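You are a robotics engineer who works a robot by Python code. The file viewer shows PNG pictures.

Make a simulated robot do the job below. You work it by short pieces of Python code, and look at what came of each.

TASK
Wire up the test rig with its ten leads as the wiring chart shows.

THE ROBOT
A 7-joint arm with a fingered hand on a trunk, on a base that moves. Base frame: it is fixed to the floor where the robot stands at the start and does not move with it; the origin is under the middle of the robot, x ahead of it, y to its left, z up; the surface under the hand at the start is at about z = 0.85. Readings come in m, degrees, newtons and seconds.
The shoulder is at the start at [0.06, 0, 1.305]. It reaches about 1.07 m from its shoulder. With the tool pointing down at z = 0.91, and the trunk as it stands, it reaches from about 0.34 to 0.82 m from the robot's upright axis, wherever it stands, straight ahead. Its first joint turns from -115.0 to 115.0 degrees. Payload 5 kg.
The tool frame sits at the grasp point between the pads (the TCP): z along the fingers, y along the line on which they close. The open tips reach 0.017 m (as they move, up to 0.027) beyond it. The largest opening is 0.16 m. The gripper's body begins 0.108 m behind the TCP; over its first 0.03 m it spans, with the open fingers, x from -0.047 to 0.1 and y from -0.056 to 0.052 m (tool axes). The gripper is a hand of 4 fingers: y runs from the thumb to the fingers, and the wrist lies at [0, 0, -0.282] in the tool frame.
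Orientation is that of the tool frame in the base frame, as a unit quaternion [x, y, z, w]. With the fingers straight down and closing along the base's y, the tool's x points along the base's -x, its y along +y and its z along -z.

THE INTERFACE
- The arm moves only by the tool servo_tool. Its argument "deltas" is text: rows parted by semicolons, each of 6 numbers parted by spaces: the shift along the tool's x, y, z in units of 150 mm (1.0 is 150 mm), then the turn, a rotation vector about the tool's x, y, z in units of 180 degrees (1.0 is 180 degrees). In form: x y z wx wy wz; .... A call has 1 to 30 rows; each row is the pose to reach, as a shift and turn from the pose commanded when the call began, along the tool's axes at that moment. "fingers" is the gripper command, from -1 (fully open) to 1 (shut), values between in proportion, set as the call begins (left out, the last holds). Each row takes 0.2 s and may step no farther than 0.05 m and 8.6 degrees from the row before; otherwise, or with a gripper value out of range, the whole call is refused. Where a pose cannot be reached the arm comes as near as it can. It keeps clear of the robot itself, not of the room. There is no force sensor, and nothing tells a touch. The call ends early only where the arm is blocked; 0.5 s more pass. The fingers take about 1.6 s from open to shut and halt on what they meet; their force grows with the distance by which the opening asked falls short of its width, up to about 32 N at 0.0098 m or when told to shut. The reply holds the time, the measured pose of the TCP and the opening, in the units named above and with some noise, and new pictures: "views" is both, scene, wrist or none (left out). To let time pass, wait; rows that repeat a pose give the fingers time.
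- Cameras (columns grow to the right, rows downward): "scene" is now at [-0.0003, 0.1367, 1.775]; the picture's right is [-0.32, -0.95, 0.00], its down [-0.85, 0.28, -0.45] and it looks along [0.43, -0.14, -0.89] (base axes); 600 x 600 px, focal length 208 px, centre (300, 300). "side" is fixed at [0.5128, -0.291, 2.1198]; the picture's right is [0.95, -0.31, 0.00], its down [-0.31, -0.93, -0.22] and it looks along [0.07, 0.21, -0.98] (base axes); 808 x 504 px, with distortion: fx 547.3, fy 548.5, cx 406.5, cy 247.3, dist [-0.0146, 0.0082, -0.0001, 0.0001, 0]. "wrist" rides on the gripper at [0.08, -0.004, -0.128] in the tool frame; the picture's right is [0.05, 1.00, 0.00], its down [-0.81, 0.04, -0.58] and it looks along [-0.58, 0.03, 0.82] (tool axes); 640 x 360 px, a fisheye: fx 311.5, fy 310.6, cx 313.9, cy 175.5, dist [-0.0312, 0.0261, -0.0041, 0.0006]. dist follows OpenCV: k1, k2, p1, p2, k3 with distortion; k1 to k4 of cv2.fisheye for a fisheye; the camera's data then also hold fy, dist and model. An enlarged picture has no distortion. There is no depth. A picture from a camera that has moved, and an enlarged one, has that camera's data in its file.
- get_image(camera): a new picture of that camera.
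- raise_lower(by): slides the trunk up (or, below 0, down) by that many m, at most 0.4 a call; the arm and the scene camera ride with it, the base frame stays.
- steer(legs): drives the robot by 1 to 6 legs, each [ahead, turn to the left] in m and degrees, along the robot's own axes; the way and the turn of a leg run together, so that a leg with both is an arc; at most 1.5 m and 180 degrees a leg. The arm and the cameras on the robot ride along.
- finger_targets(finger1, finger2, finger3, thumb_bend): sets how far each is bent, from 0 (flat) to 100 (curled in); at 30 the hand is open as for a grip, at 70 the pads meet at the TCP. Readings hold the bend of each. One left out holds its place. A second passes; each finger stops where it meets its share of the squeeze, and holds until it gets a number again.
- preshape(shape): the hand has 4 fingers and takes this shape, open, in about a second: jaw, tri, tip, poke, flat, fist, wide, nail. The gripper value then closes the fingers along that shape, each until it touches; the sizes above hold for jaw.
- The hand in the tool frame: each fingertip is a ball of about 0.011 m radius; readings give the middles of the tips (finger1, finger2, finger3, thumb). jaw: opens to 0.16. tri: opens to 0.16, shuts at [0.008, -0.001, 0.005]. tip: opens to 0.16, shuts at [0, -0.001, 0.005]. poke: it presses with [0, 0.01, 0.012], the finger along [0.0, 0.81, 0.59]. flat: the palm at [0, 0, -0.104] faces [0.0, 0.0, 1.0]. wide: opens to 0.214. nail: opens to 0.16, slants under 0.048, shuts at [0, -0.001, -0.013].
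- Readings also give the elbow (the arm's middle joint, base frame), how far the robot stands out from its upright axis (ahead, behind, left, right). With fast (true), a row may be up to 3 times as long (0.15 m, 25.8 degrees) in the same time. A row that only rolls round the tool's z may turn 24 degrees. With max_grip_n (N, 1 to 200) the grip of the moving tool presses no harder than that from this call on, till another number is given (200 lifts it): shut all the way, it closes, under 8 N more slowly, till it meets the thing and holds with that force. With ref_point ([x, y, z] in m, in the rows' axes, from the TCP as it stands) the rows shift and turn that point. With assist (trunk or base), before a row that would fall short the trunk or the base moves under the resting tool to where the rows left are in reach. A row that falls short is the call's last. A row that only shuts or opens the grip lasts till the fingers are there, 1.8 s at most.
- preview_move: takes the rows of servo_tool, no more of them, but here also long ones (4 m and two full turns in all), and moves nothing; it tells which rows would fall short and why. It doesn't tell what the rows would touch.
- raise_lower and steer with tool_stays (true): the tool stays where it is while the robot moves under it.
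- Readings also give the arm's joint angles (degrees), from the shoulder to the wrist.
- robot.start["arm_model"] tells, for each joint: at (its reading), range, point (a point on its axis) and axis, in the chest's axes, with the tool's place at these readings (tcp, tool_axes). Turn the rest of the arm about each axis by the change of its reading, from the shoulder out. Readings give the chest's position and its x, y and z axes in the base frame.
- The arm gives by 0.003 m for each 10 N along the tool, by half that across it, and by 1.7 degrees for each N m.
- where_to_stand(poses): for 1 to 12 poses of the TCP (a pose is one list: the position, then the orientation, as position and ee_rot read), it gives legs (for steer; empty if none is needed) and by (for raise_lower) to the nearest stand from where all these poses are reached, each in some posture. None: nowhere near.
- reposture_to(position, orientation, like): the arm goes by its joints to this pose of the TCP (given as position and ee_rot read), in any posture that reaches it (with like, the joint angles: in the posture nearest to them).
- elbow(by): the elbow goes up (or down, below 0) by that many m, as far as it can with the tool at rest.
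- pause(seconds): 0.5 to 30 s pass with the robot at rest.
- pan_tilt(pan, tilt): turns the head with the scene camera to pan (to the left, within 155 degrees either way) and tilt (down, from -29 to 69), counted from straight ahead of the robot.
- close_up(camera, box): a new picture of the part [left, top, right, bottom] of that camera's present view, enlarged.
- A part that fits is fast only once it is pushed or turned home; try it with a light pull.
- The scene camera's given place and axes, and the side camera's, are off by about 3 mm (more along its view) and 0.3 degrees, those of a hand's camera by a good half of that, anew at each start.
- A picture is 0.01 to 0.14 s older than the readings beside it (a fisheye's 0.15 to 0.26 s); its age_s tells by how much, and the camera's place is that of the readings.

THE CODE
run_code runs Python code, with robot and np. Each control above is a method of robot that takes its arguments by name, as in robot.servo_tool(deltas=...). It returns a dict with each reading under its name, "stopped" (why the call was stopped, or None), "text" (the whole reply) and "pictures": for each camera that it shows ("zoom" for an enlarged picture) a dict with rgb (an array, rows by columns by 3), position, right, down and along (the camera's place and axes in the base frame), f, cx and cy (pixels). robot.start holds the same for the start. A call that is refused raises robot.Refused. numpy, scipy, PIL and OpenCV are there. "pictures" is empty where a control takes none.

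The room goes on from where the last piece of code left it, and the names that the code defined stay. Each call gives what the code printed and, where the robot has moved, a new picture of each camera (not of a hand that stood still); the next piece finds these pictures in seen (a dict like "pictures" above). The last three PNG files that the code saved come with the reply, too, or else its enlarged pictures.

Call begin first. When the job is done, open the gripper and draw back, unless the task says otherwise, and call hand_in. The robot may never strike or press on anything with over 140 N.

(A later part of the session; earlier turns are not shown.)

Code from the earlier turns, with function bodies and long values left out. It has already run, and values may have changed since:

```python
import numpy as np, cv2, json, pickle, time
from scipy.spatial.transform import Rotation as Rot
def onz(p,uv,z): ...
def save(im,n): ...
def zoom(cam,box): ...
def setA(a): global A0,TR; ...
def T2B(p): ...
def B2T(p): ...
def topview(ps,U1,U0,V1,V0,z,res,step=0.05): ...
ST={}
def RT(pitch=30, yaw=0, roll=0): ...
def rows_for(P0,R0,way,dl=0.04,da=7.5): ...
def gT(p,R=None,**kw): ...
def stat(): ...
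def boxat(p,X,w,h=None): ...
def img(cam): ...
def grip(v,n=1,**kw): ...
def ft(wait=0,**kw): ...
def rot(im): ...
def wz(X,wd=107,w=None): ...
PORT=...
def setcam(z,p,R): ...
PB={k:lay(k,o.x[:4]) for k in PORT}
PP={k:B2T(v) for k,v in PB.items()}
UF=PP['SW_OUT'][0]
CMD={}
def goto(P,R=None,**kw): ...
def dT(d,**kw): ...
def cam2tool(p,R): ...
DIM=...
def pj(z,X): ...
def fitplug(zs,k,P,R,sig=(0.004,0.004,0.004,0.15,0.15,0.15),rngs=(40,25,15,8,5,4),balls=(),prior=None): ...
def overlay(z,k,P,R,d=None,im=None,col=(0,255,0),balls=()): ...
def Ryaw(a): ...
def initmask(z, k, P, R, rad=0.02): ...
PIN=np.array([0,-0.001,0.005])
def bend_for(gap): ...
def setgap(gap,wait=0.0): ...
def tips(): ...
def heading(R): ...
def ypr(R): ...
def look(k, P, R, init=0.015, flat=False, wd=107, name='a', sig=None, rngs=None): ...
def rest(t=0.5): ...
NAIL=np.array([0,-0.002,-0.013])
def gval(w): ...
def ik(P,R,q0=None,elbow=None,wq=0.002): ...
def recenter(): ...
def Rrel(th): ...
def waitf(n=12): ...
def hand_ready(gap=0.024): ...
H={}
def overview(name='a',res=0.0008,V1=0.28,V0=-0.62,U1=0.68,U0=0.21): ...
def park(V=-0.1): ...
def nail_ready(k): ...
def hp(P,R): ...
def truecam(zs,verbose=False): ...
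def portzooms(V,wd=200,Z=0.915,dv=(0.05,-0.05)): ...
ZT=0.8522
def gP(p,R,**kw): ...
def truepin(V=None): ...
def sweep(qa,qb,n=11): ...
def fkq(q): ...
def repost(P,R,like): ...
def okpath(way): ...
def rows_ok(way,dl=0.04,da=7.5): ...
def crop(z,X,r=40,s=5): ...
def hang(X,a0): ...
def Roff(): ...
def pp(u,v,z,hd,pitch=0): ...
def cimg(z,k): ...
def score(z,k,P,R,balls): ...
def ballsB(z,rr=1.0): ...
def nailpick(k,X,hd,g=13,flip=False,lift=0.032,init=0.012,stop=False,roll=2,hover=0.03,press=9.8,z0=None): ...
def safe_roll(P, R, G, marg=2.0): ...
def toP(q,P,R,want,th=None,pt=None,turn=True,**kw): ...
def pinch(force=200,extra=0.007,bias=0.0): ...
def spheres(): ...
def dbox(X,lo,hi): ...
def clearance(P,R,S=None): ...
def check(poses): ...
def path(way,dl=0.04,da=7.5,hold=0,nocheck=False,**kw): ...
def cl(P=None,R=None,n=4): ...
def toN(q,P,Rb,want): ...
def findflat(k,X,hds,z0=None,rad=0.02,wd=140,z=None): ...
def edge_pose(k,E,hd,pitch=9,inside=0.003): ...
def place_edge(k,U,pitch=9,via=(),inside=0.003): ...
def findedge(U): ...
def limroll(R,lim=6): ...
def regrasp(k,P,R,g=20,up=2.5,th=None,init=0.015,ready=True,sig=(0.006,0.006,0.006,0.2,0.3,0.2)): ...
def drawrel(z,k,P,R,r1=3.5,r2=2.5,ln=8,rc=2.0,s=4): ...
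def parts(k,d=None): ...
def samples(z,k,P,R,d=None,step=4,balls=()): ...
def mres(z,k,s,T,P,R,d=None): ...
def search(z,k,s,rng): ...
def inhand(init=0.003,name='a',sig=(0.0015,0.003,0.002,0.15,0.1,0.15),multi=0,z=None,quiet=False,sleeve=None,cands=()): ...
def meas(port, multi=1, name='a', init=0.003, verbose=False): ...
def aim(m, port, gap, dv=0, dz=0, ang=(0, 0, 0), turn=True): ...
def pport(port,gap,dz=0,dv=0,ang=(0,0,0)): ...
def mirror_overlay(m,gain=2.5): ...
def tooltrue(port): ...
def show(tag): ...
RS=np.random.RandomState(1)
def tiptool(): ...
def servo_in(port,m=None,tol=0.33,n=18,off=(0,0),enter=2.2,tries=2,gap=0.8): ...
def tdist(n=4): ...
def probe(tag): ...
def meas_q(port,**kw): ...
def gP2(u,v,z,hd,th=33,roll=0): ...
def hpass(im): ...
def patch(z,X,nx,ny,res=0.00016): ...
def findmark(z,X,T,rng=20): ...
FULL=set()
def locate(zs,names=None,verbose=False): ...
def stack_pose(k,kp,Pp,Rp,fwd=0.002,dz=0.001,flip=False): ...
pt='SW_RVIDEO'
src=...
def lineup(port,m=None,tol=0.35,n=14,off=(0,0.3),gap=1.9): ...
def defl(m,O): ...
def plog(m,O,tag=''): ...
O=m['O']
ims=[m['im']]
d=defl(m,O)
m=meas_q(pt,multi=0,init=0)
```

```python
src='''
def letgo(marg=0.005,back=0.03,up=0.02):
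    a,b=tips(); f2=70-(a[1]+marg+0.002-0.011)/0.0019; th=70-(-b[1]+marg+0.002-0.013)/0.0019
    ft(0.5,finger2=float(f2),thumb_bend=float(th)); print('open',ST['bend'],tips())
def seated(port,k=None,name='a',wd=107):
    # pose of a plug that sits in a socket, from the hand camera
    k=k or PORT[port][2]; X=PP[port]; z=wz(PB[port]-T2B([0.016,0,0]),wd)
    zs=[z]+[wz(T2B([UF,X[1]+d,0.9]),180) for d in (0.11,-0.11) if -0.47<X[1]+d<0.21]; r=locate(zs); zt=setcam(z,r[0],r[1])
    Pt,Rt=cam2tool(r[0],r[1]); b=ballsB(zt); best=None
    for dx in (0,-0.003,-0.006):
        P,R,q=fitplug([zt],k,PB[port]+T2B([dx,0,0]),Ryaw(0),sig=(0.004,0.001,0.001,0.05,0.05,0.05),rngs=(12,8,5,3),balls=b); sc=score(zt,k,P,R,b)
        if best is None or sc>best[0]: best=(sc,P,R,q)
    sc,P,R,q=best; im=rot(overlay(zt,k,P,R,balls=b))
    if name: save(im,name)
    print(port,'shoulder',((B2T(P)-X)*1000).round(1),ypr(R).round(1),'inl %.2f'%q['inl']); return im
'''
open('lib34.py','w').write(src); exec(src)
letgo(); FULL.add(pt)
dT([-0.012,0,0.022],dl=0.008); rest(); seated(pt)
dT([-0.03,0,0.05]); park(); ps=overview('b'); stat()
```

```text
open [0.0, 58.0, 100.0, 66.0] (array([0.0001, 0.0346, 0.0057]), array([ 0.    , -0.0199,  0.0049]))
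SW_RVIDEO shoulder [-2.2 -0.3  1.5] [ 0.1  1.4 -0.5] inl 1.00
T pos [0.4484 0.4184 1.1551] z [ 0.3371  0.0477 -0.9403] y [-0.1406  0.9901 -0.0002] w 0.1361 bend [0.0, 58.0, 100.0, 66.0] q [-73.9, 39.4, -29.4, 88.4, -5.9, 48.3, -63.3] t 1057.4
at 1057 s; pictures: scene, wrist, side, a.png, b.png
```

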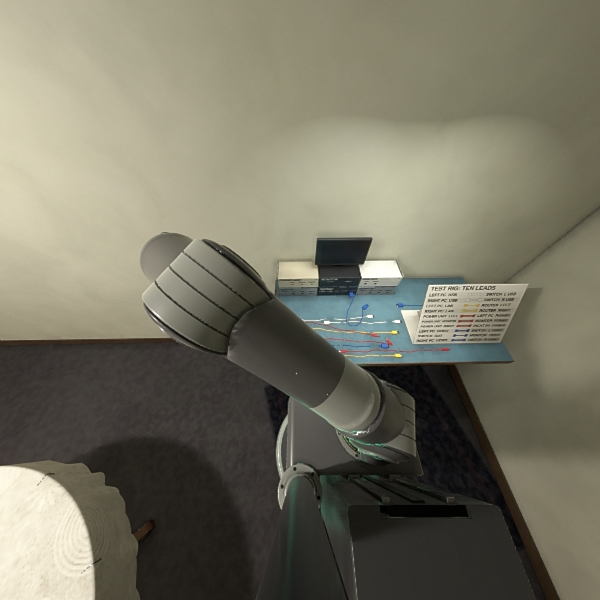

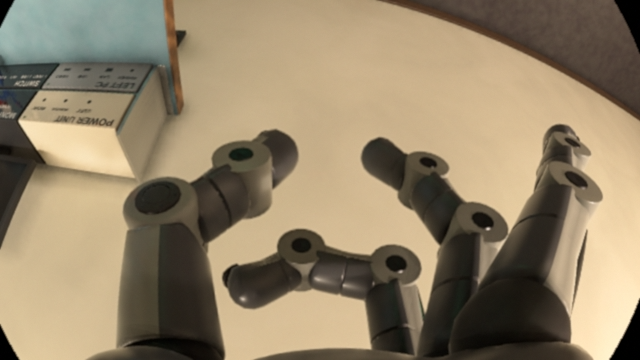

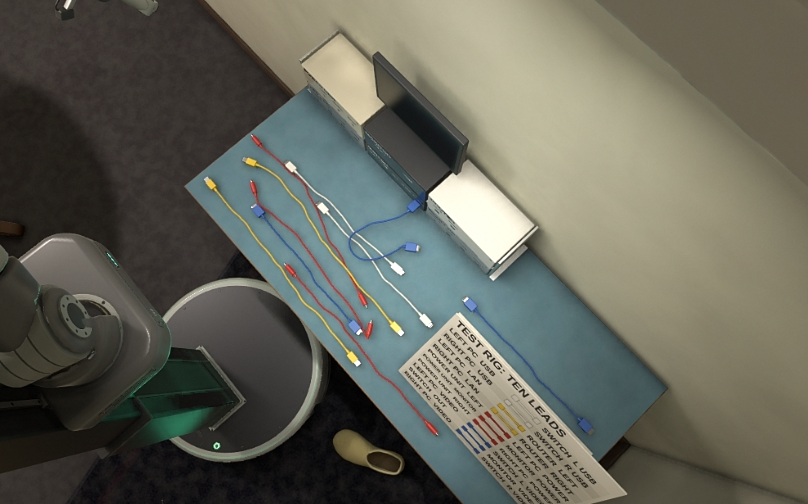

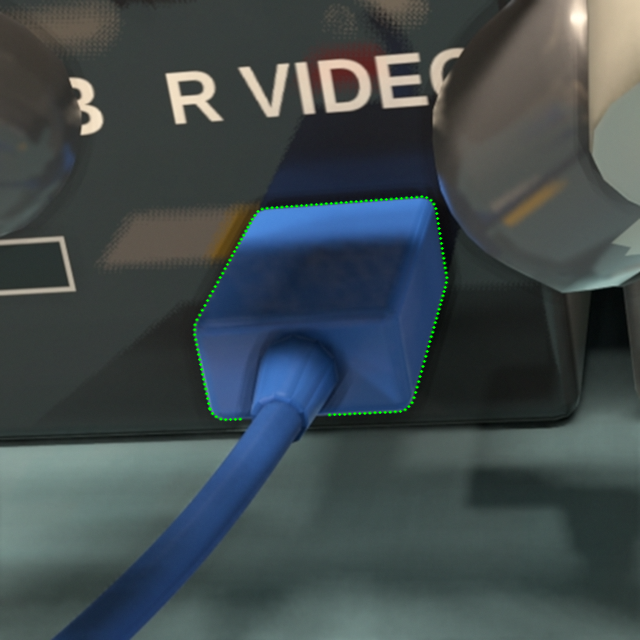

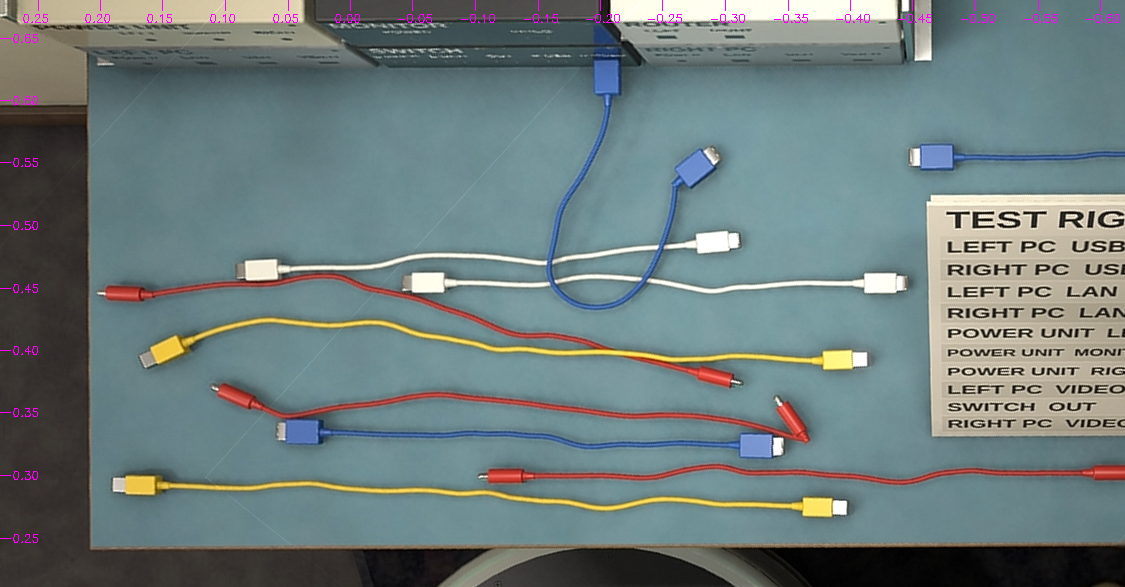

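```python
def sidecheck(port,name='a',n=4):
    s=img('side'); zs=[zoom('side',boxat(s,PB[port]-T2B([0.012,0,0]),135)) for i in range(n)]; z=zs[0]; z['rgb']=np.mean([a['rgb'] for a in zs],0).astype(np.uint8)
    k=PORT[port][2]; X=PP[port]; im=topview([z],X[0]+0.03,X[0]-0.05,X[1]+0.045,X[1]-0.045,X[2]+DIM[k]['H']/2000,0.00012,step=0)
    im=np.clip(im*1.5,0,255).astype(np.uint8)
    for u in (0,-DIM[k]['L']/1000): y=int((0.03-u)/0.00012); cv2.line(im,(0,y),(250,y),(255,0,255),1); cv2.line(im,(500,y),(750,y),(255,0,255),1)
    if name: save(im,name)
    return z,im
z,im=sidecheck(pt); save(z,'b')
```

```text
at 1057 s; pictures: a.png, b.png
```

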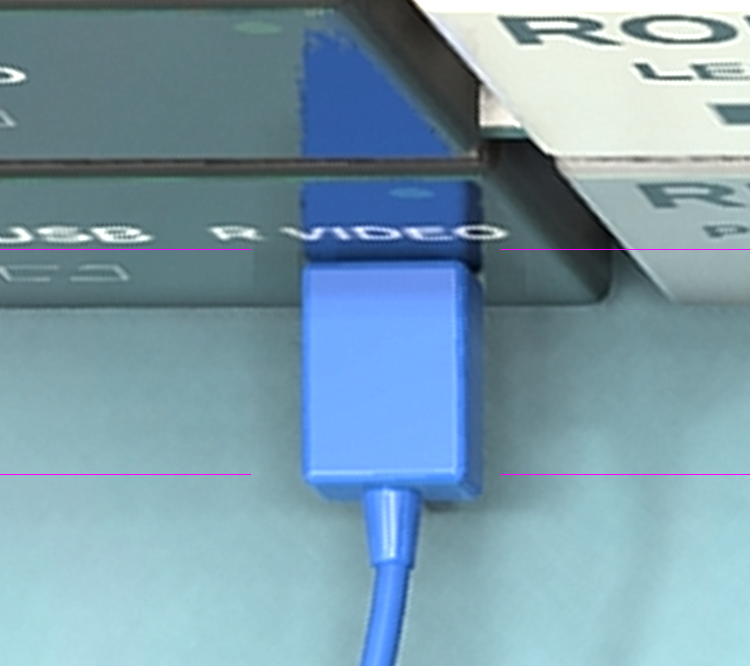

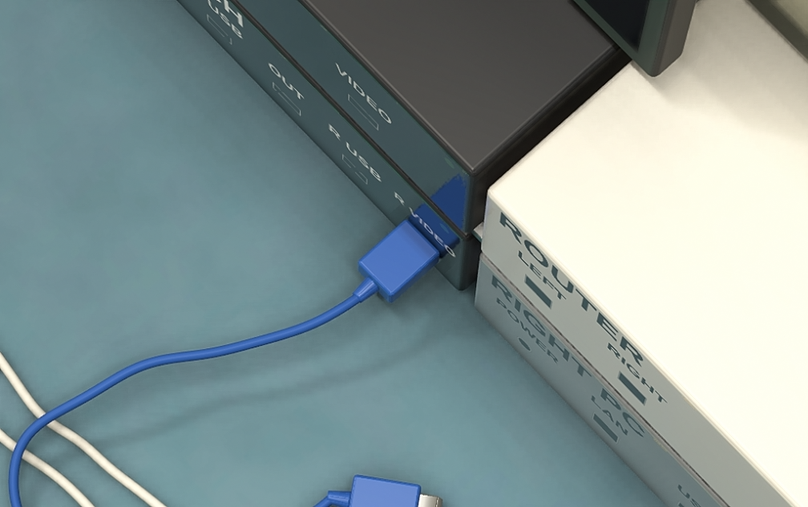

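```python
src='''
def slide(k,P,R,way,th=22,g=13,h=0.0155,sq=0.003,compact=True,roll=0):
    # steer a plug that lies flat: fingertips on its upper edges; way = [(u,v of the shoulder, heading)]
    W=DIM[k]['W']/1000; hd=heading(R)
    def pose(X,hd,dz=0):
        G=X-Ryaw(hd)[:,0]*g/1000; G[2]=ZT+h+dz; Rh=RT(th,hd,roll); return G-Rh@PIN,Rh
    b=bend_for(W+0.012); ft(0.5,finger1=100 if compact else 0,finger3=100,finger2=b,thumb_bend=b); waitf(); recenter()
    path([pose(P.copy(),hd,0.05),pose(P.copy(),hd,0.015)],dl=0.025); rest(); recenter(); path([pose(P.copy(),hd)],dl=0.006,hold=1)
    setgap(W-sq,0.5); print('slide grip',tips())
    path([pose(T2B([u,v,0]),a) for u,v,a in way],dl=0.008,da=4,hold=1); setgap(W+0.012,0.3); dT([0,0,0.05],dl=0.025)
'''
open('lib35.py','w').write(src); exec(src)
path([gP2(0.48,0.0,1.05,-10,25),gP2(0.53,-0.27,0.95,-25,22)]); setgap(0.06); rest(); recenter()
P,R,q=findflat('B',(0.547,-0.277),[-52]); im0=q['im']; stat()
slide('B',P,R,[(0.555,-0.32,-35),(0.55,-0.36,-12)])
ft(0.5,finger1=0); waitf(); P,R,q=findflat('B',(0.537,-0.357),[-12,-30]); save(np.hstack([im0,q['im']]),'a')
```

```text
found B [ 0.5554 -0.2866  0.8585] [-52.2  -0.1  -0.2] inl 0.99
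T pos [ 0.5282 -0.2677  0.9537] z [ 0.3409 -0.1559 -0.9271] y [0.421  0.9071 0.0023] w 0.1596 bend [0.0, 54.0, 100.0, 54.0] q [14.0, 44.0, -4.3, 115.7, -12.8, -1.8, -68.7] t 1063.1
slide grip (array([0.0004, 0.019 , 0.0052]), array([ 0.0001, -0.0112, -0.0053]))
Traceback (most recent call last):
  File "code110", line 15, in <module>
    slide('B',P,R,[(0.555,-0.32,-35),(0.55,-0.36,-12)])
    ~~~~~^^^^^^^^^^^^^^^^^^^^^^^^^^^^^^^^^^^^^^^^^^^^^^
  File "code10", line 4, in ft
    if wait: r=upd(robot.pause(seconds=wait))
                   ~~~~~~~~~~~^^^^^^^^^^^^^^
Refused: 0.3 is not a number from 0.5 to 30
at 1078 s; pictures: scene, wrist, side, a.png
```

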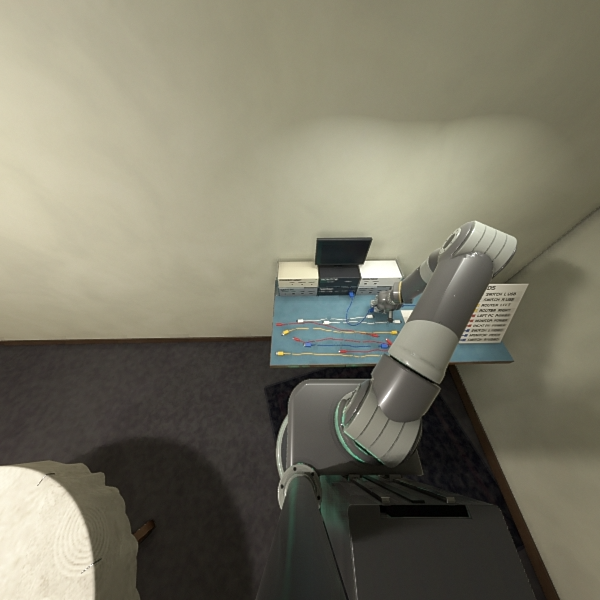

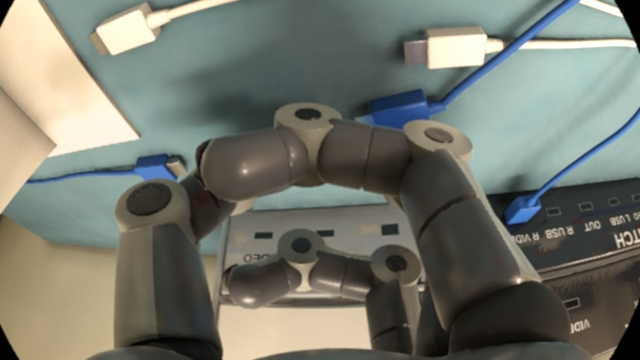

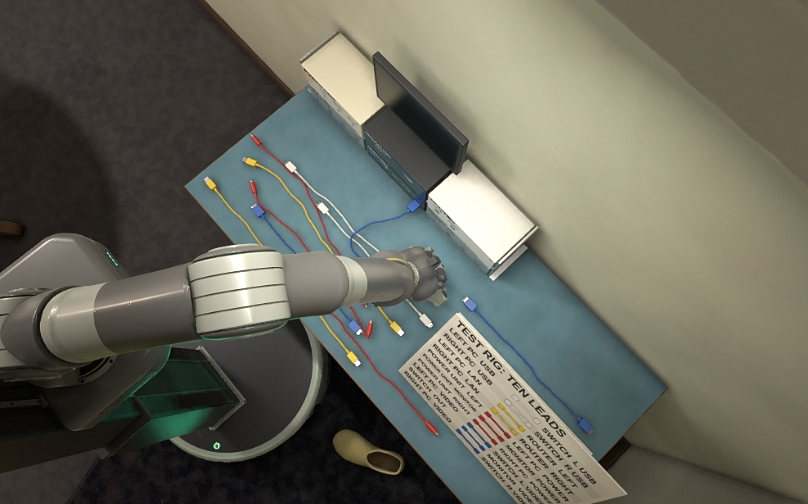

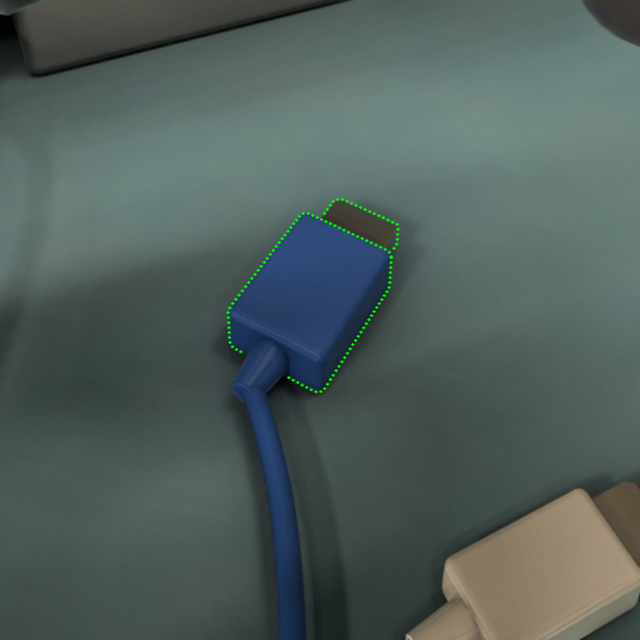

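```python
src=open('lib35.py').read().replace("W+0.012,0.3","W+0.012,0.5"); open('lib35.py','w').write(src); exec(src)
dT([0,0,0.06],dl=0.02); ft(0.5,finger1=0,finger2=50,thumb_bend=50); waitf(); dT([-0.0,0.04,0.0]); rest(); recenter()
P,R,q=findflat('B',(0.525,-0.315),[-90,-70,-110],rad=0.03,wd=180)
```

```text
found B [ 0.5305 -0.3255  0.8582] [-76.5   0.1   0.3] inl 0.99
at 1086 s; pictures: scene, wrist, side, a.png
```

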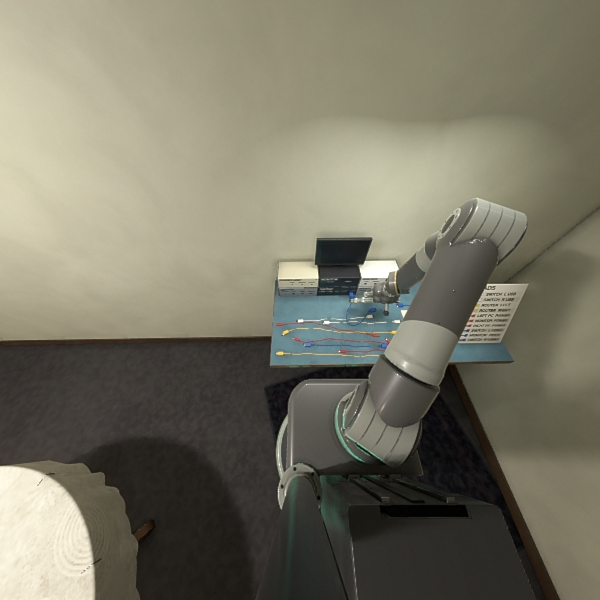

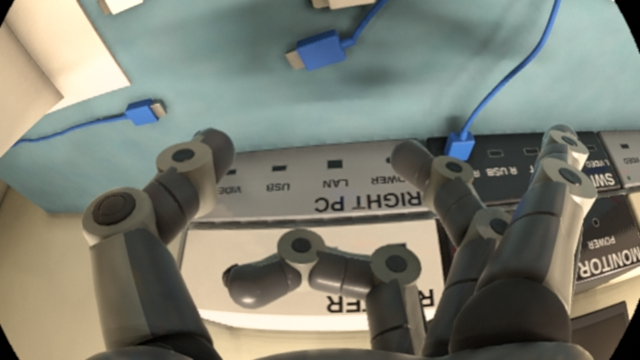

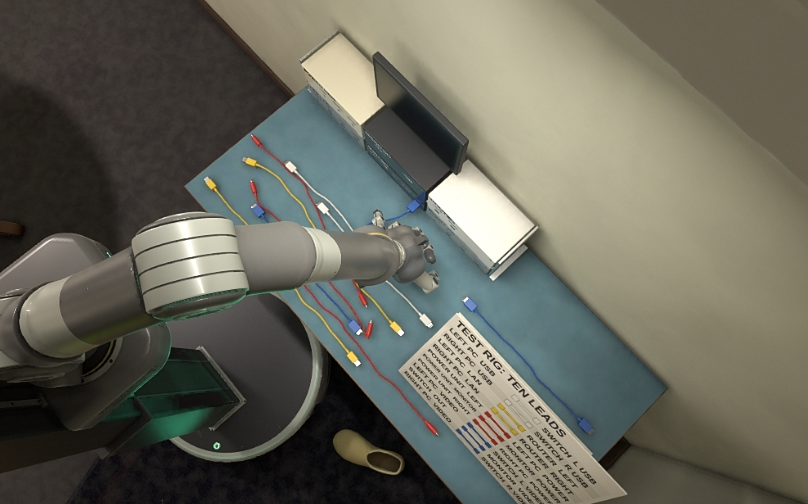

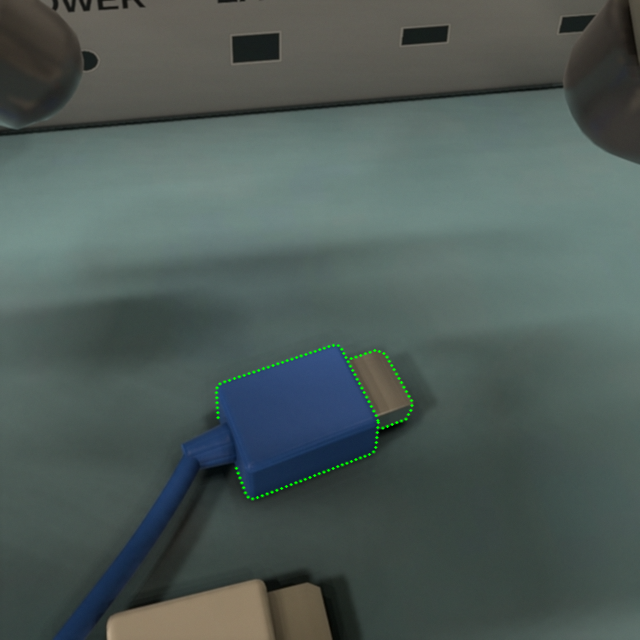

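```python
Pa,Ra=P.copy(),R.copy()
Pw,Rw,qw=findflat('W',(0.487,-0.29),[-87],wd=160)
gT([0.50,-0.28,1.0]); nail_ready('B'); stat()
Rh=RT(0,103.5,5); Ph=T2B([0.528,-0.315,0.97])
for q0 in ([0,55,-30,100,-140,-35,-20],[40,55,30,100,140,-35,60],[-10,70,-50,100,-130,-45,-10]):
    q,e,el=ik(Ph,Rh,q0); print(q.round(0),e,el)
way=[(T2B([0.50,-0.29,1.0]),RT(45,30)),(T2B([0.50,-0.28,1.0]),RT(35,90)),(Ph,Rh)]
print(rows_ok(way,da=8.3))
```

```text
found W [ 0.4891 -0.3033  0.8579] [-86.4  -2.   -0.2] inl 0.92
T pos [ 0.5005 -0.2802  1.0003] z [ 0.3685 -0.079  -0.9263] y [ 0.2071  0.9783 -0.0011] w 0.0293 bend [2.0, 68.0, 2.0, 53.0] q [31.3, 36.7, 9.3, 120.8, -21.1, 1.5, -83.5] t 1094.2
[   6.   54.  -23.   88. -144.  -54.  -36.] 1.8620396397751093e-06 [ 0.3161 -0.1284  1.511 ]
[ 50.  61.  43.  88. 148. -66.  14.] 4.4213687346623035e-06 [ 0.2284 -0.3317  1.4763]
[  -2.   57.  -35.   88. -130.  -59.  -43.] 1.4892431416385866e-06 [ 0.3299 -0.0904  1.4933]
True
at 1094 s; pictures: scene, wrist, side, a.png
```

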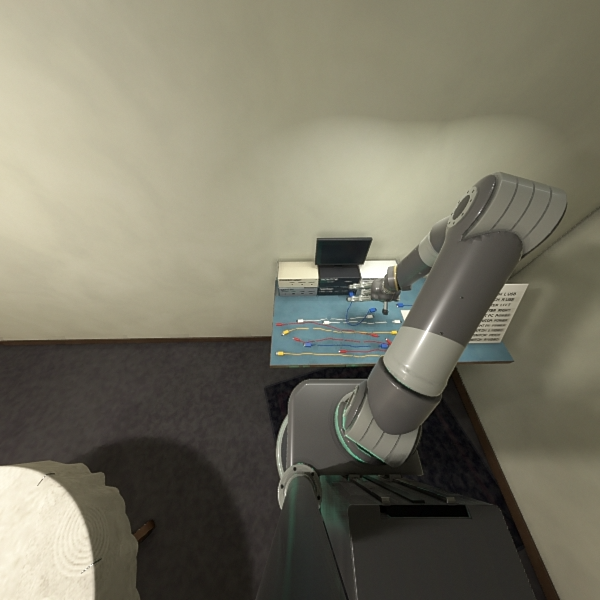

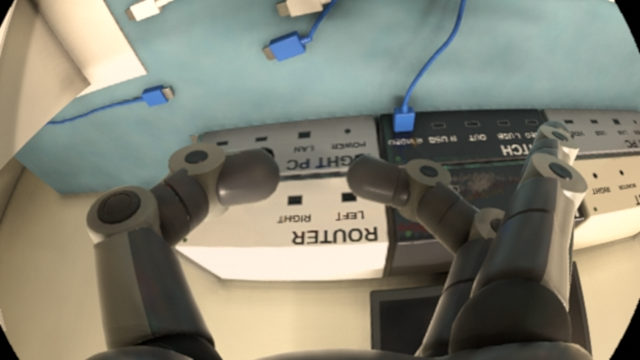

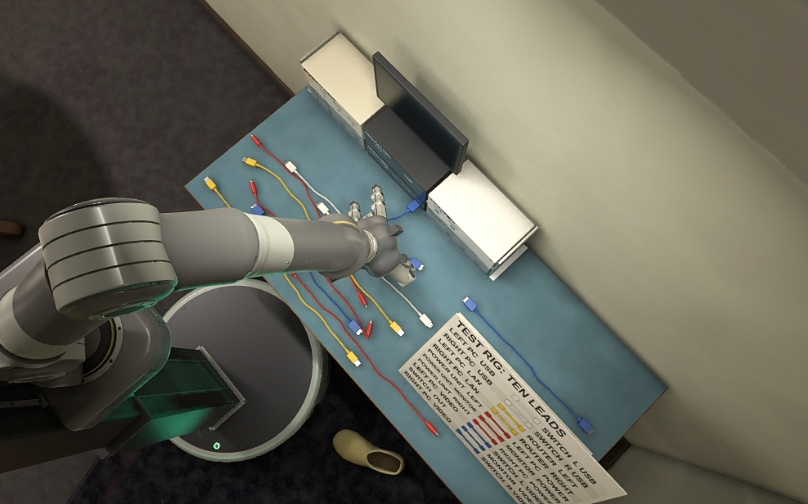

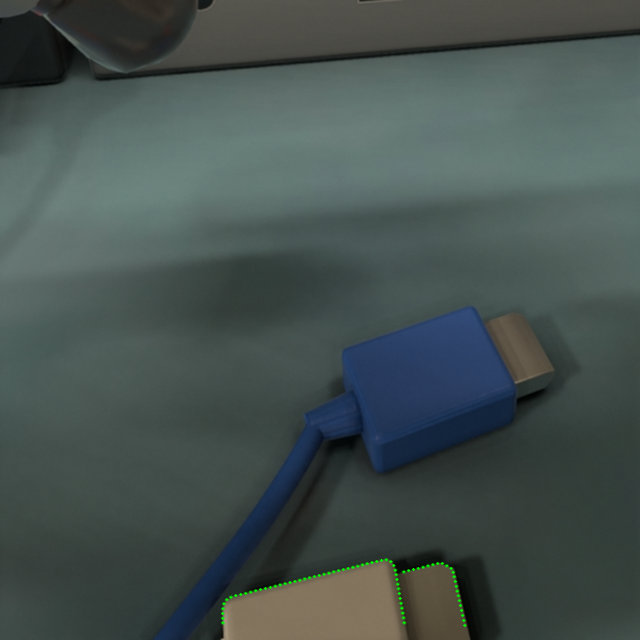

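```python
path(way,da=8.3); rest(); recenter(); stat()
Rh=RT(0,103.5,5); goto(T2B([0.51,-0.305,0.925])-Rh@NAIL,Rh); rest(); recenter()
Pw,Rw,qw=findflat('W',(0.488,-0.29),[-86.4]); imw=qw['im']
nailpick('B',B2T(Pa)[:2],heading(Ra),g=11,flip=True,roll=4,lift=0.024); save(imw,'b'); stat()
```

```text
T pos [ 0.5286 -0.3158  0.9686] z [-0.0896 -0.0171 -0.9958] y [-0.9682 -0.233   0.0911] w 0.0294 bend [2.0, 68.0, 2.0, 53.0] q [6.5, 54.7, -21.9, 87.3, -144.9, -54.3, -35.5] t 1100.2
found W [ 0.4903 -0.2996  0.8569] [-85.2  -1.1   0.1] inl 0.74
plug B T [ 0.5297 -0.3231  0.8579] ypr [-77.    0.8  -0.4] inl 0.88 n 230 sd [0.15 0.04 0.33 0.29 0.4  0.1 ]
plug B T [ 0.53   -0.3229  0.8574] ypr [-76.9   0.4  -0.5] inl 0.90 n 251 sd [0.11 0.03 0.26 0.26 0.34 0.09]
[-11.3315  -0.0998  19.2544]
plug B T [ 0.5289 -0.3229  0.8583] ypr [-76.4   0.7  -0.3] inl 0.80 n 233 sd [0.08 0.02 0.15 0.23 0.21 0.08]
plug B T [ 0.5303 -0.3235  0.8569] ypr [-76.6   0.7  -0. ] inl 0.77 n 228 sd [0.12 0.04 0.23 0.23 0.28 0.09]
[-10.5699   0.8381   6.0142] h 11.439175112162733 [2.0, 68.0, 2.0, 53.0]
   in hand [-10.8  -1.2 -12.5] [-179.8    0.1    3.6] inl 0.77 sc 139 sd [0.1 0.  0.2 0.2 0.2 0.1] T [ 0.5299 -0.3236  0.8814] [-76.9  -0.3  -0.5]
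[-10.8138   0.9781   5.3503] [14.0, 72.0, 15.0, 57.0] (array([-0.0005,  0.0174, -0.012 ]), array([-0.0002, -0.0203, -0.0141]))
T pos [ 0.5249 -0.3129  0.8719] z [-0.0687 -0.0202 -0.9974] y [-0.9719 -0.2244  0.0715] w 0.1198 bend [14.0, 72.0, 15.0, 57.0] q [5.6, 65.4, -23.1, 85.1, -137.7, -45.5, -43.5] t 1111.1
at 1111 s; pictures: scene, wrist, side, a.png, b.png
```

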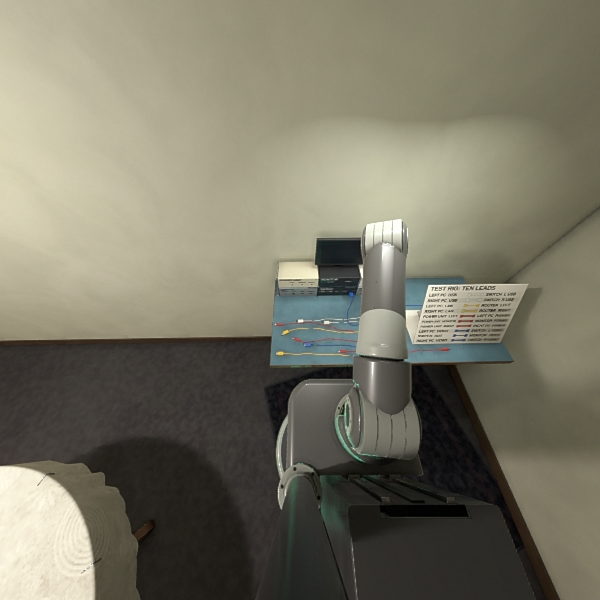

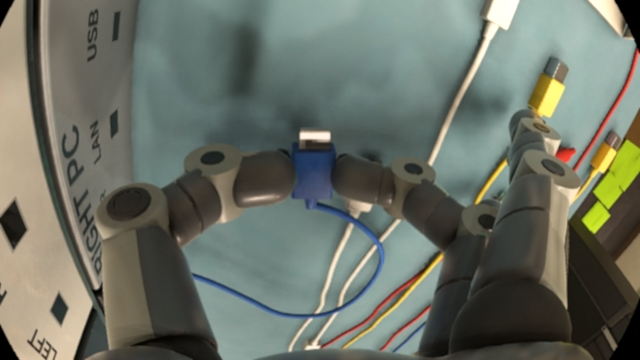

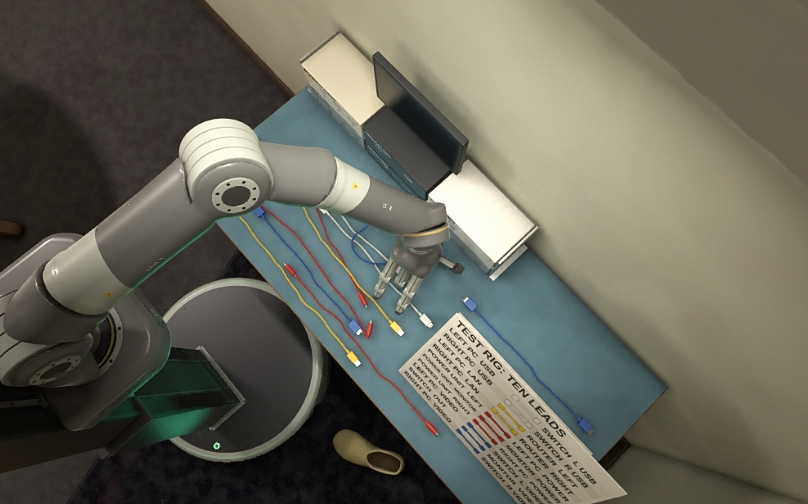

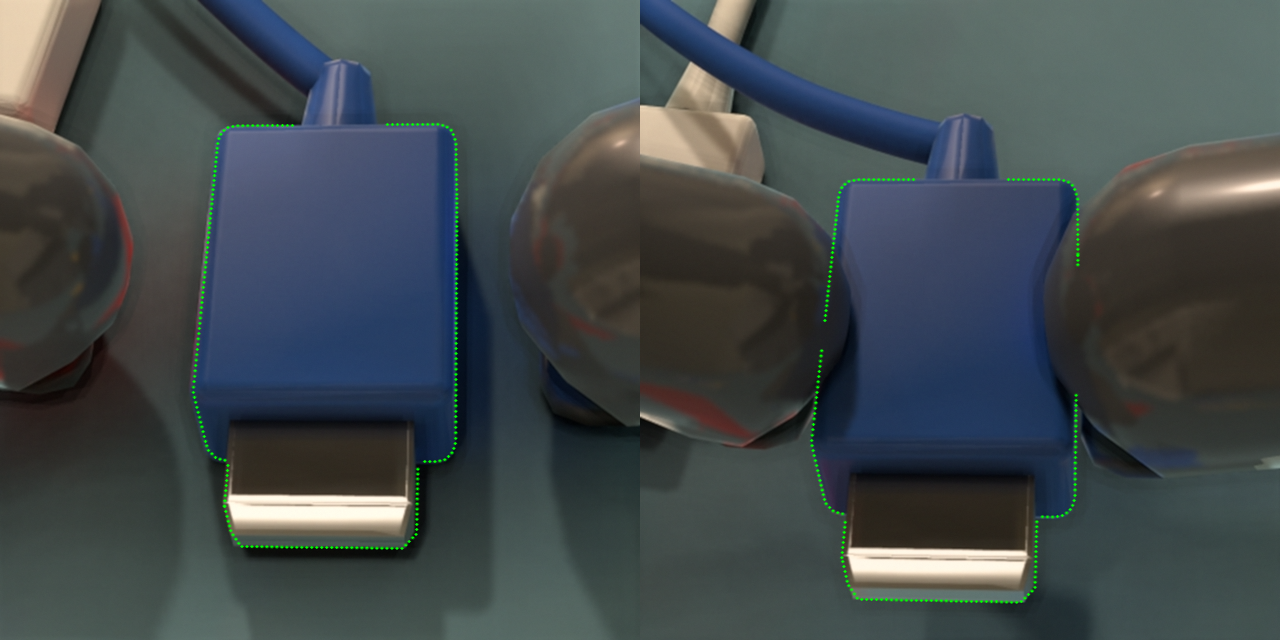

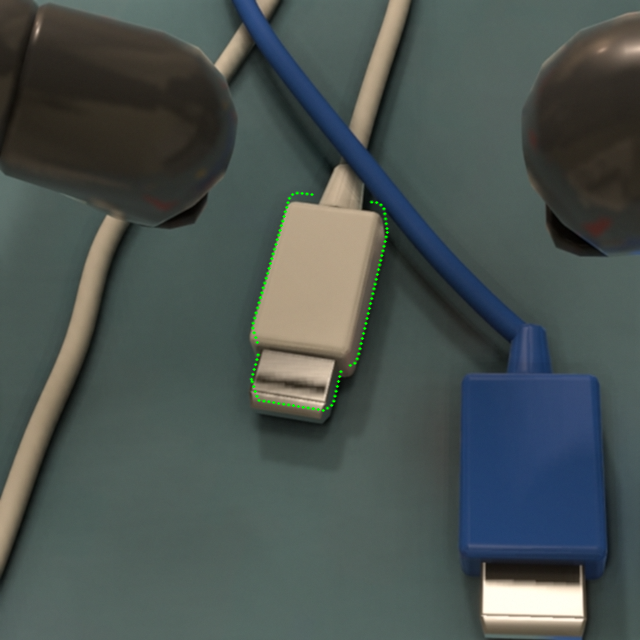

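```python
src='''
def findflat(k,X,hds,z0=None,rad=0.02,wd=140,z=None):
    z0=ZT if z0 is None else z0
    C=T2B([X[0],X[1],z0+DIM[k]['H']/2000]); z=z or wz(C,wd); best=None
    for hd in hds:
        R=Ryaw(hd); P0=initmask(z,k,C+R[:,0]*DIM[k]['L']/2000,R,rad); P0=onz(z,pj(z,P0[None])[0],C[2])
        for dx in (0,0.003,-0.003):
            P,R1,q=fitplug([z],k,P0+R[:,0]*dx,R,sig=(0.004,0.004,0.002,0.03,0.03,0.3),rngs=(25,15,8,4) if dx==0 else (10,6,4)); sc=score(z,k,P,R1,())
            if best is None or sc>best[0]: best=(sc,P,R1,q)
    sc,P,R,q=best; q['z']=z; q['im']=rot(overlay(z,k,P,R)); save(q['im'],'a')
    print('found',k,B2T(P),ypr(R).round(1),'inl %.2f'%q['inl']); return P,R,q
NSIG=(0.002,0.002,0.002,0.15,0.15,0.15)
def put_on(kp,Pp,Rp,via=(),fwd=0.001,anti=False):
    k=H['k']; Ps,Rs=stack_pose(k,kp,Pp,Rp,fwd=fwd,flip=anti)
    path(list(via)+[hp(Ps+[0,0,0.014],Rs)],dl=0.015,da=4); rest(); recenter(); inhand(init=0.005,sig=NSIG,quiet=True)
    path([hp(Ps,Rs)],dl=0.006,hold=1); rest(); q=inhand(init=0.003,sig=NSIG)
    d=Ps-H['P']
    if np.abs(d).max()>0.0016: goto(CMD['P']+d*0.8,hold=1); rest(); q=inhand(init=0.003,sig=NSIG)
    im0=rot(overlay(q['z'],kp,Pp,Rp,im=rot(q['im']).copy(),col=(255,0,255)))
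    grip(gval(DIM[k]['W']/1000+0.016),n=3,max_grip_n=200); waitf()
    P,R,q=look(k,Ps,Rs,init=0.005,name=None); save(np.hstack([im0,q['im']]),'a')
    dT([0,0,0.06],dl=0.02); return P,R
'''
open('lib36.py','w').write(src); exec(src)
Ps,Rs=stack_pose('B','W',Pw,Rw)
path([hp(H['P']+[0,0,0.012],H['R']),hp(Ps-Rs[:,0]*0.026+[0,0,0.028],Rs)],dl=0.012,da=4); rest(); recenter()
Pw,Rw,qw=findflat('W',(0.489,-0.289),[-85],rad=0.008)
```

```text
found W [ 0.4895 -0.3022  0.8562] [-84.8   1.5  -0.2] inl 0.84
at 1114 s; pictures: scene, wrist, side, a.png
```

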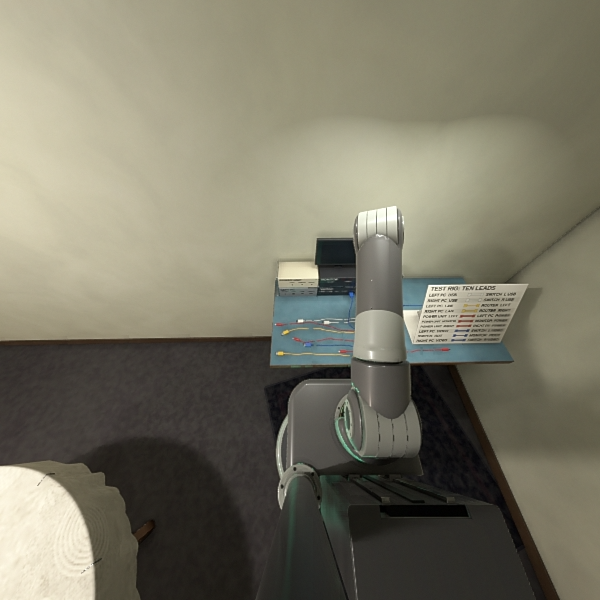

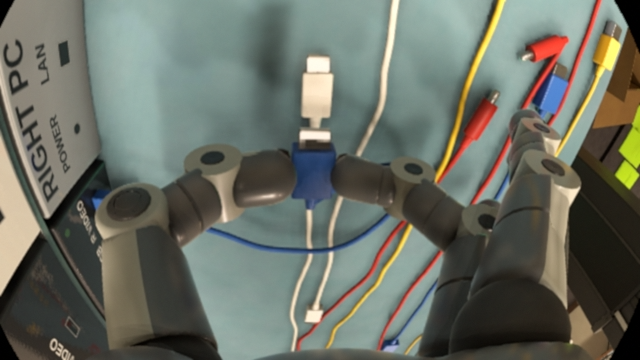

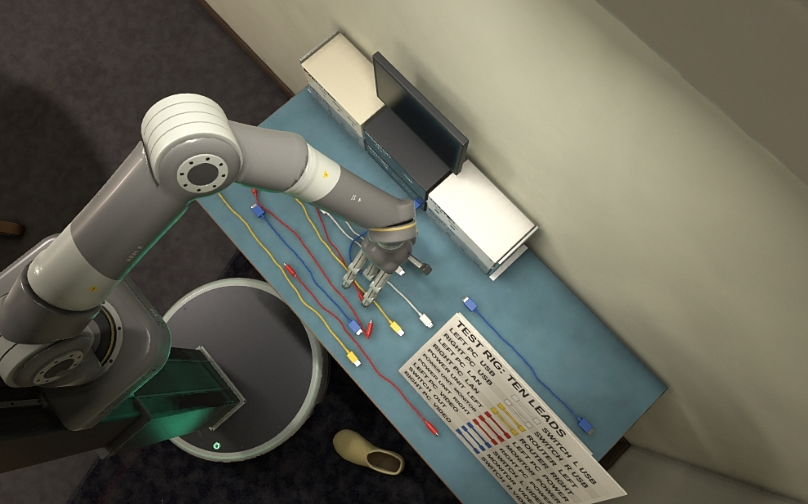

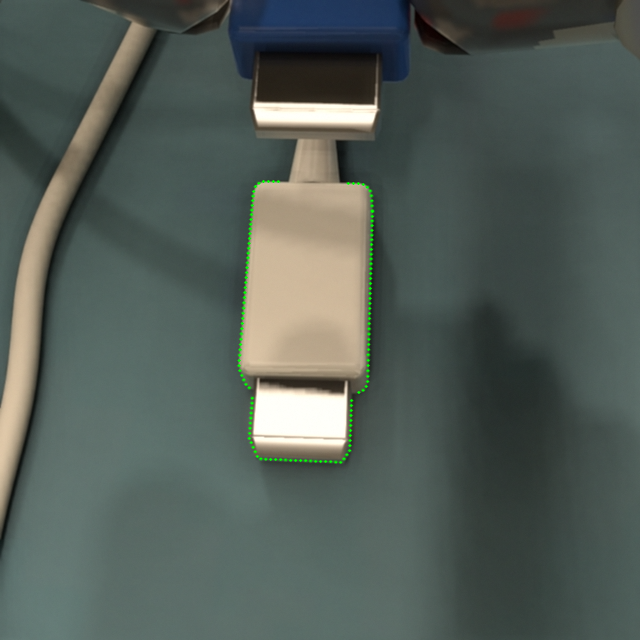

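```python
P,R=put_on('W',Pw,Rw); rest()
way=[(T2B([0.48,-0.26,1.0]),RT(25,80)),(T2B([0.48,-0.26,1.0]),RT(42,10)),(T2B([0.48,-0.27,0.98]),RT(36,-85))]
print(rows_ok(way,da=8.4),check(rows_for(CMD['P'],CMD['R'],way)))
Rn=R@Rot.from_euler('X',3,degrees=True).as_matrix()@Rrel(36); print(cl(P+R@[-0.018,0,0.001]-Rn@PIN,Rn))
```

```text
in hand [-10.5  -1.2 -12.1] [-179.8   -0.3    3.7] inl 0.74 sc 133 sd [0.1 0.  0.2 0.2 0.3 0.1] T [ 0.4914 -0.3044  0.8678] [-84.9   0.4   0.1]
   in hand [-10.6  -1.1 -12.2] [-179.8   -0.2    3.5] inl 0.75 sc 136 sd [0.1 0.  0.2 0.2 0.3 0.1] T [ 0.4893 -0.3055  0.8687] [-84.7   0.1  -0.1]
plug B T [ 0.4879 -0.311   0.8659] ypr [-83.   -1.2  11.4] inl 0.11 n 28 sd [0.26 0.08 0.63 1.02 1.21 0.52]
would fall short: row 25 (row 25: joint 5, 7 at its end (1 is at the shoulder); short by 0.001 m and 8.0 degrees; another posture of the arm reaches the last pose; with assist the robot looks for a place from which the rows are in reach)
False []
[(6.9, 'th', 'table'), (14.4, 'f1', 'rig'), (18.9, 'f3', 'rig'), (22.8, 'f2', 'table')]
at 1122 s; pictures: scene, wrist, side, a.png
```

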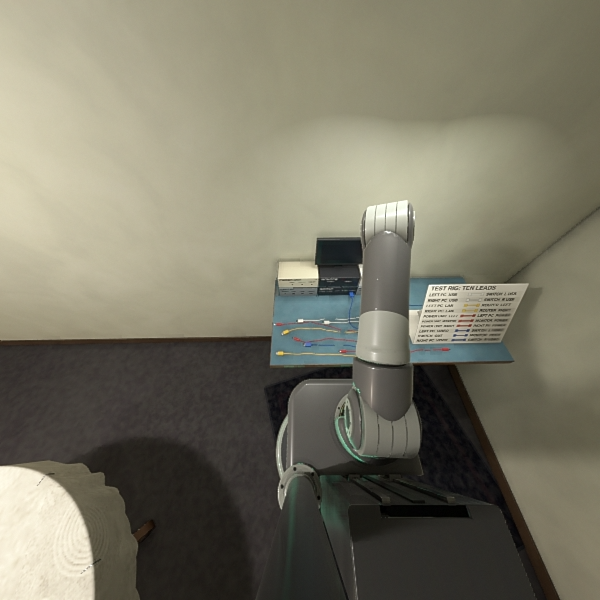

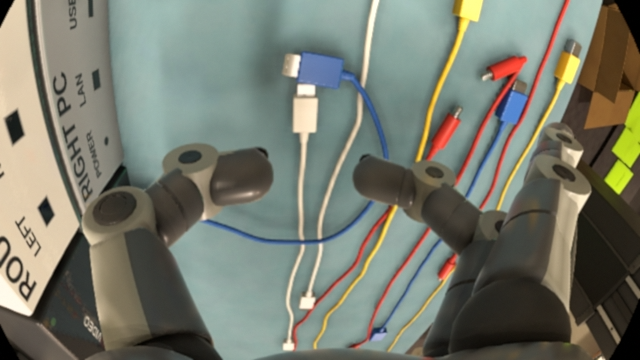

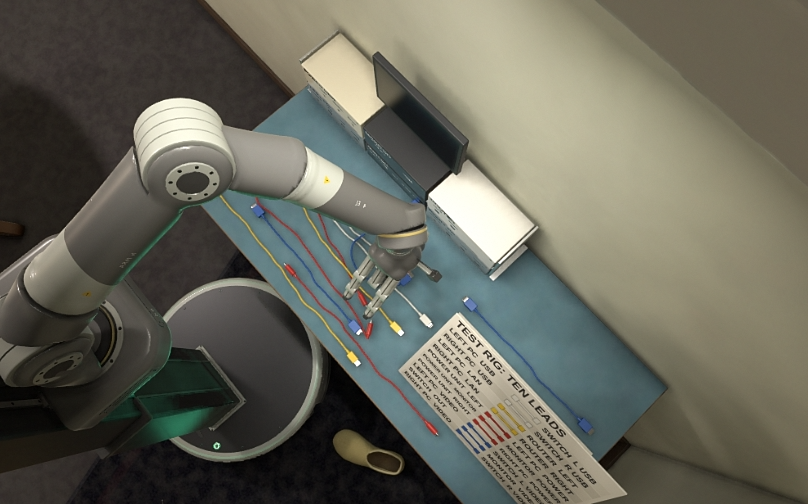

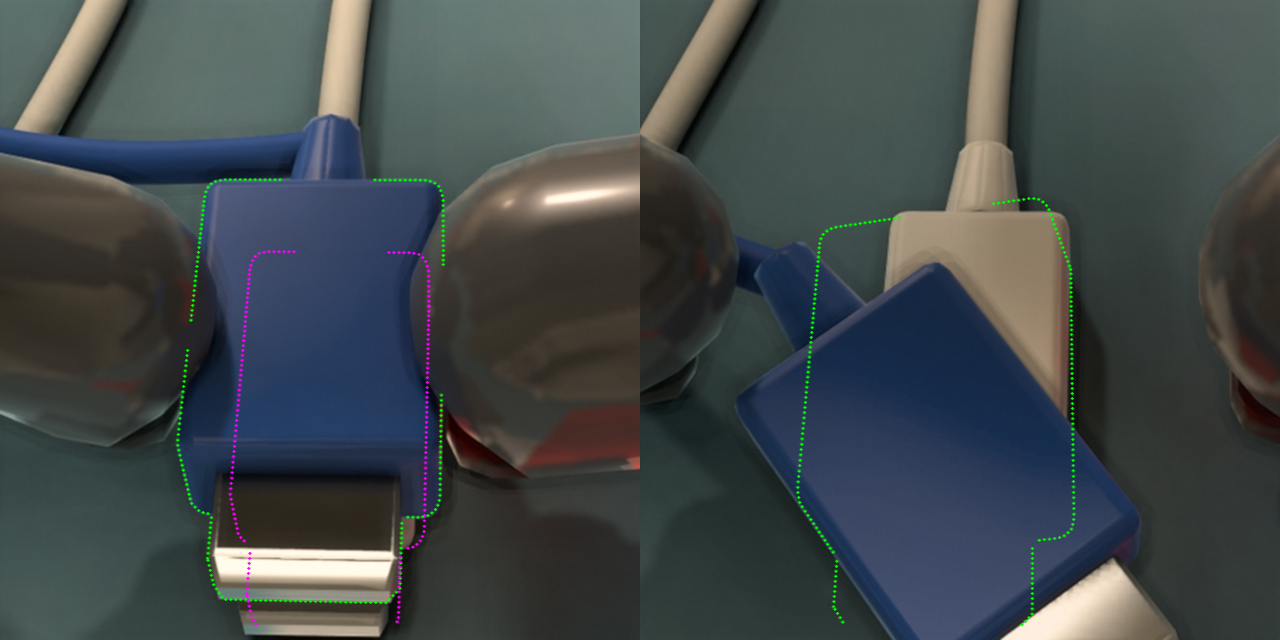

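```python
src='''
def slide(k,P,R,way,th=20,g=14,press=0.0015,compact=False,roll=0,hand=None):
    # steer a plug that lies flat: two fingertips rest on its upper edges; way = [(u,v of the shoulder, heading)]
    W=DIM[k]['W']/1000; hd=heading(R); dh=0 if hand is None else hand-hd; h=DIM[k]['H']/1000+0.0108-press
    def pose(X,hd,dz=0):
        G=X-Ryaw(hd)[:,0]*g/1000; G[2]=ZT+h+dz; Rh=RT(th,hd+dh,roll); return G-Rh@PIN,Rh
    b=min(70,bend_for(W-0.014)); ft(0.5,finger1=100 if compact else 0,finger3=100,finger2=b,thumb_bend=b); waitf(); recenter()
    path([pose(P.copy(),hd,0.04),pose(P.copy(),hd,0.01)],dl=0.025); rest(); recenter(); path([pose(P.copy(),hd)],dl=0.005,hold=1); rest()
    im0=rot(wz(P-R[:,0]*0.012,140)['rgb'])
    path([pose(T2B([u,v,0]),a) for u,v,a in way],dl=0.007,da=4,hold=1); rest(); im1=rot(wz(CMD['P'],140)['rgb']); dT([0,0,0.05],dl=0.02); rest()
    return np.hstack([im0,im1])
'''
open('lib35.py','w').write(src); exec(src)
way=[(T2B([0.48,-0.26,1.0]),RT(25,80)),(T2B([0.48,-0.29,0.98]),RT(42,10)),(T2B([0.485,-0.32,0.94]),RT(25,8))]
if rows_ok(way,da=8.4): path(way,da=8.4)
hand_ready(0.05); recenter(); stat()
Pa,Ra,q=findflat('B',(0.48,-0.323),[8,-5,20],rad=0.02)
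im=slide('B',Pa,Ra,[(0.505,-0.35,0),(0.54,-0.385,-10)],g=17,th=25); save(im,'b')
setgap(0.05); waitf(); Pa,Ra,q=findflat('B',(0.527,-0.383),[-10,-30,10],rad=0.03,wd=170)
```

```text
hand [0.0, 57.0, 100.0, 57.0] (array([0.    , 0.0375, 0.0065]), array([ 0.    , -0.0392,  0.0036]))
T pos [ 0.4853 -0.319   0.9402] z [ 0.4158  0.0674 -0.907 ] y [-0.143   0.9897  0.008 ] w 0.1527 bend [0.0, 57.0, 100.0, 57.0] q [34.9, 46.3, 1.3, 116.1, -82.3, -18.8, -38.8] t 1133.0
found B [ 0.4975 -0.323   0.8604] [-4.   2.1  3.3] inl 0.61
found B [ 0.5101 -0.3599  0.8579] [-0.7 -0.3  1. ] inl 0.41
at 1144 s; pictures: scene, wrist, side, b.png, a.png
```

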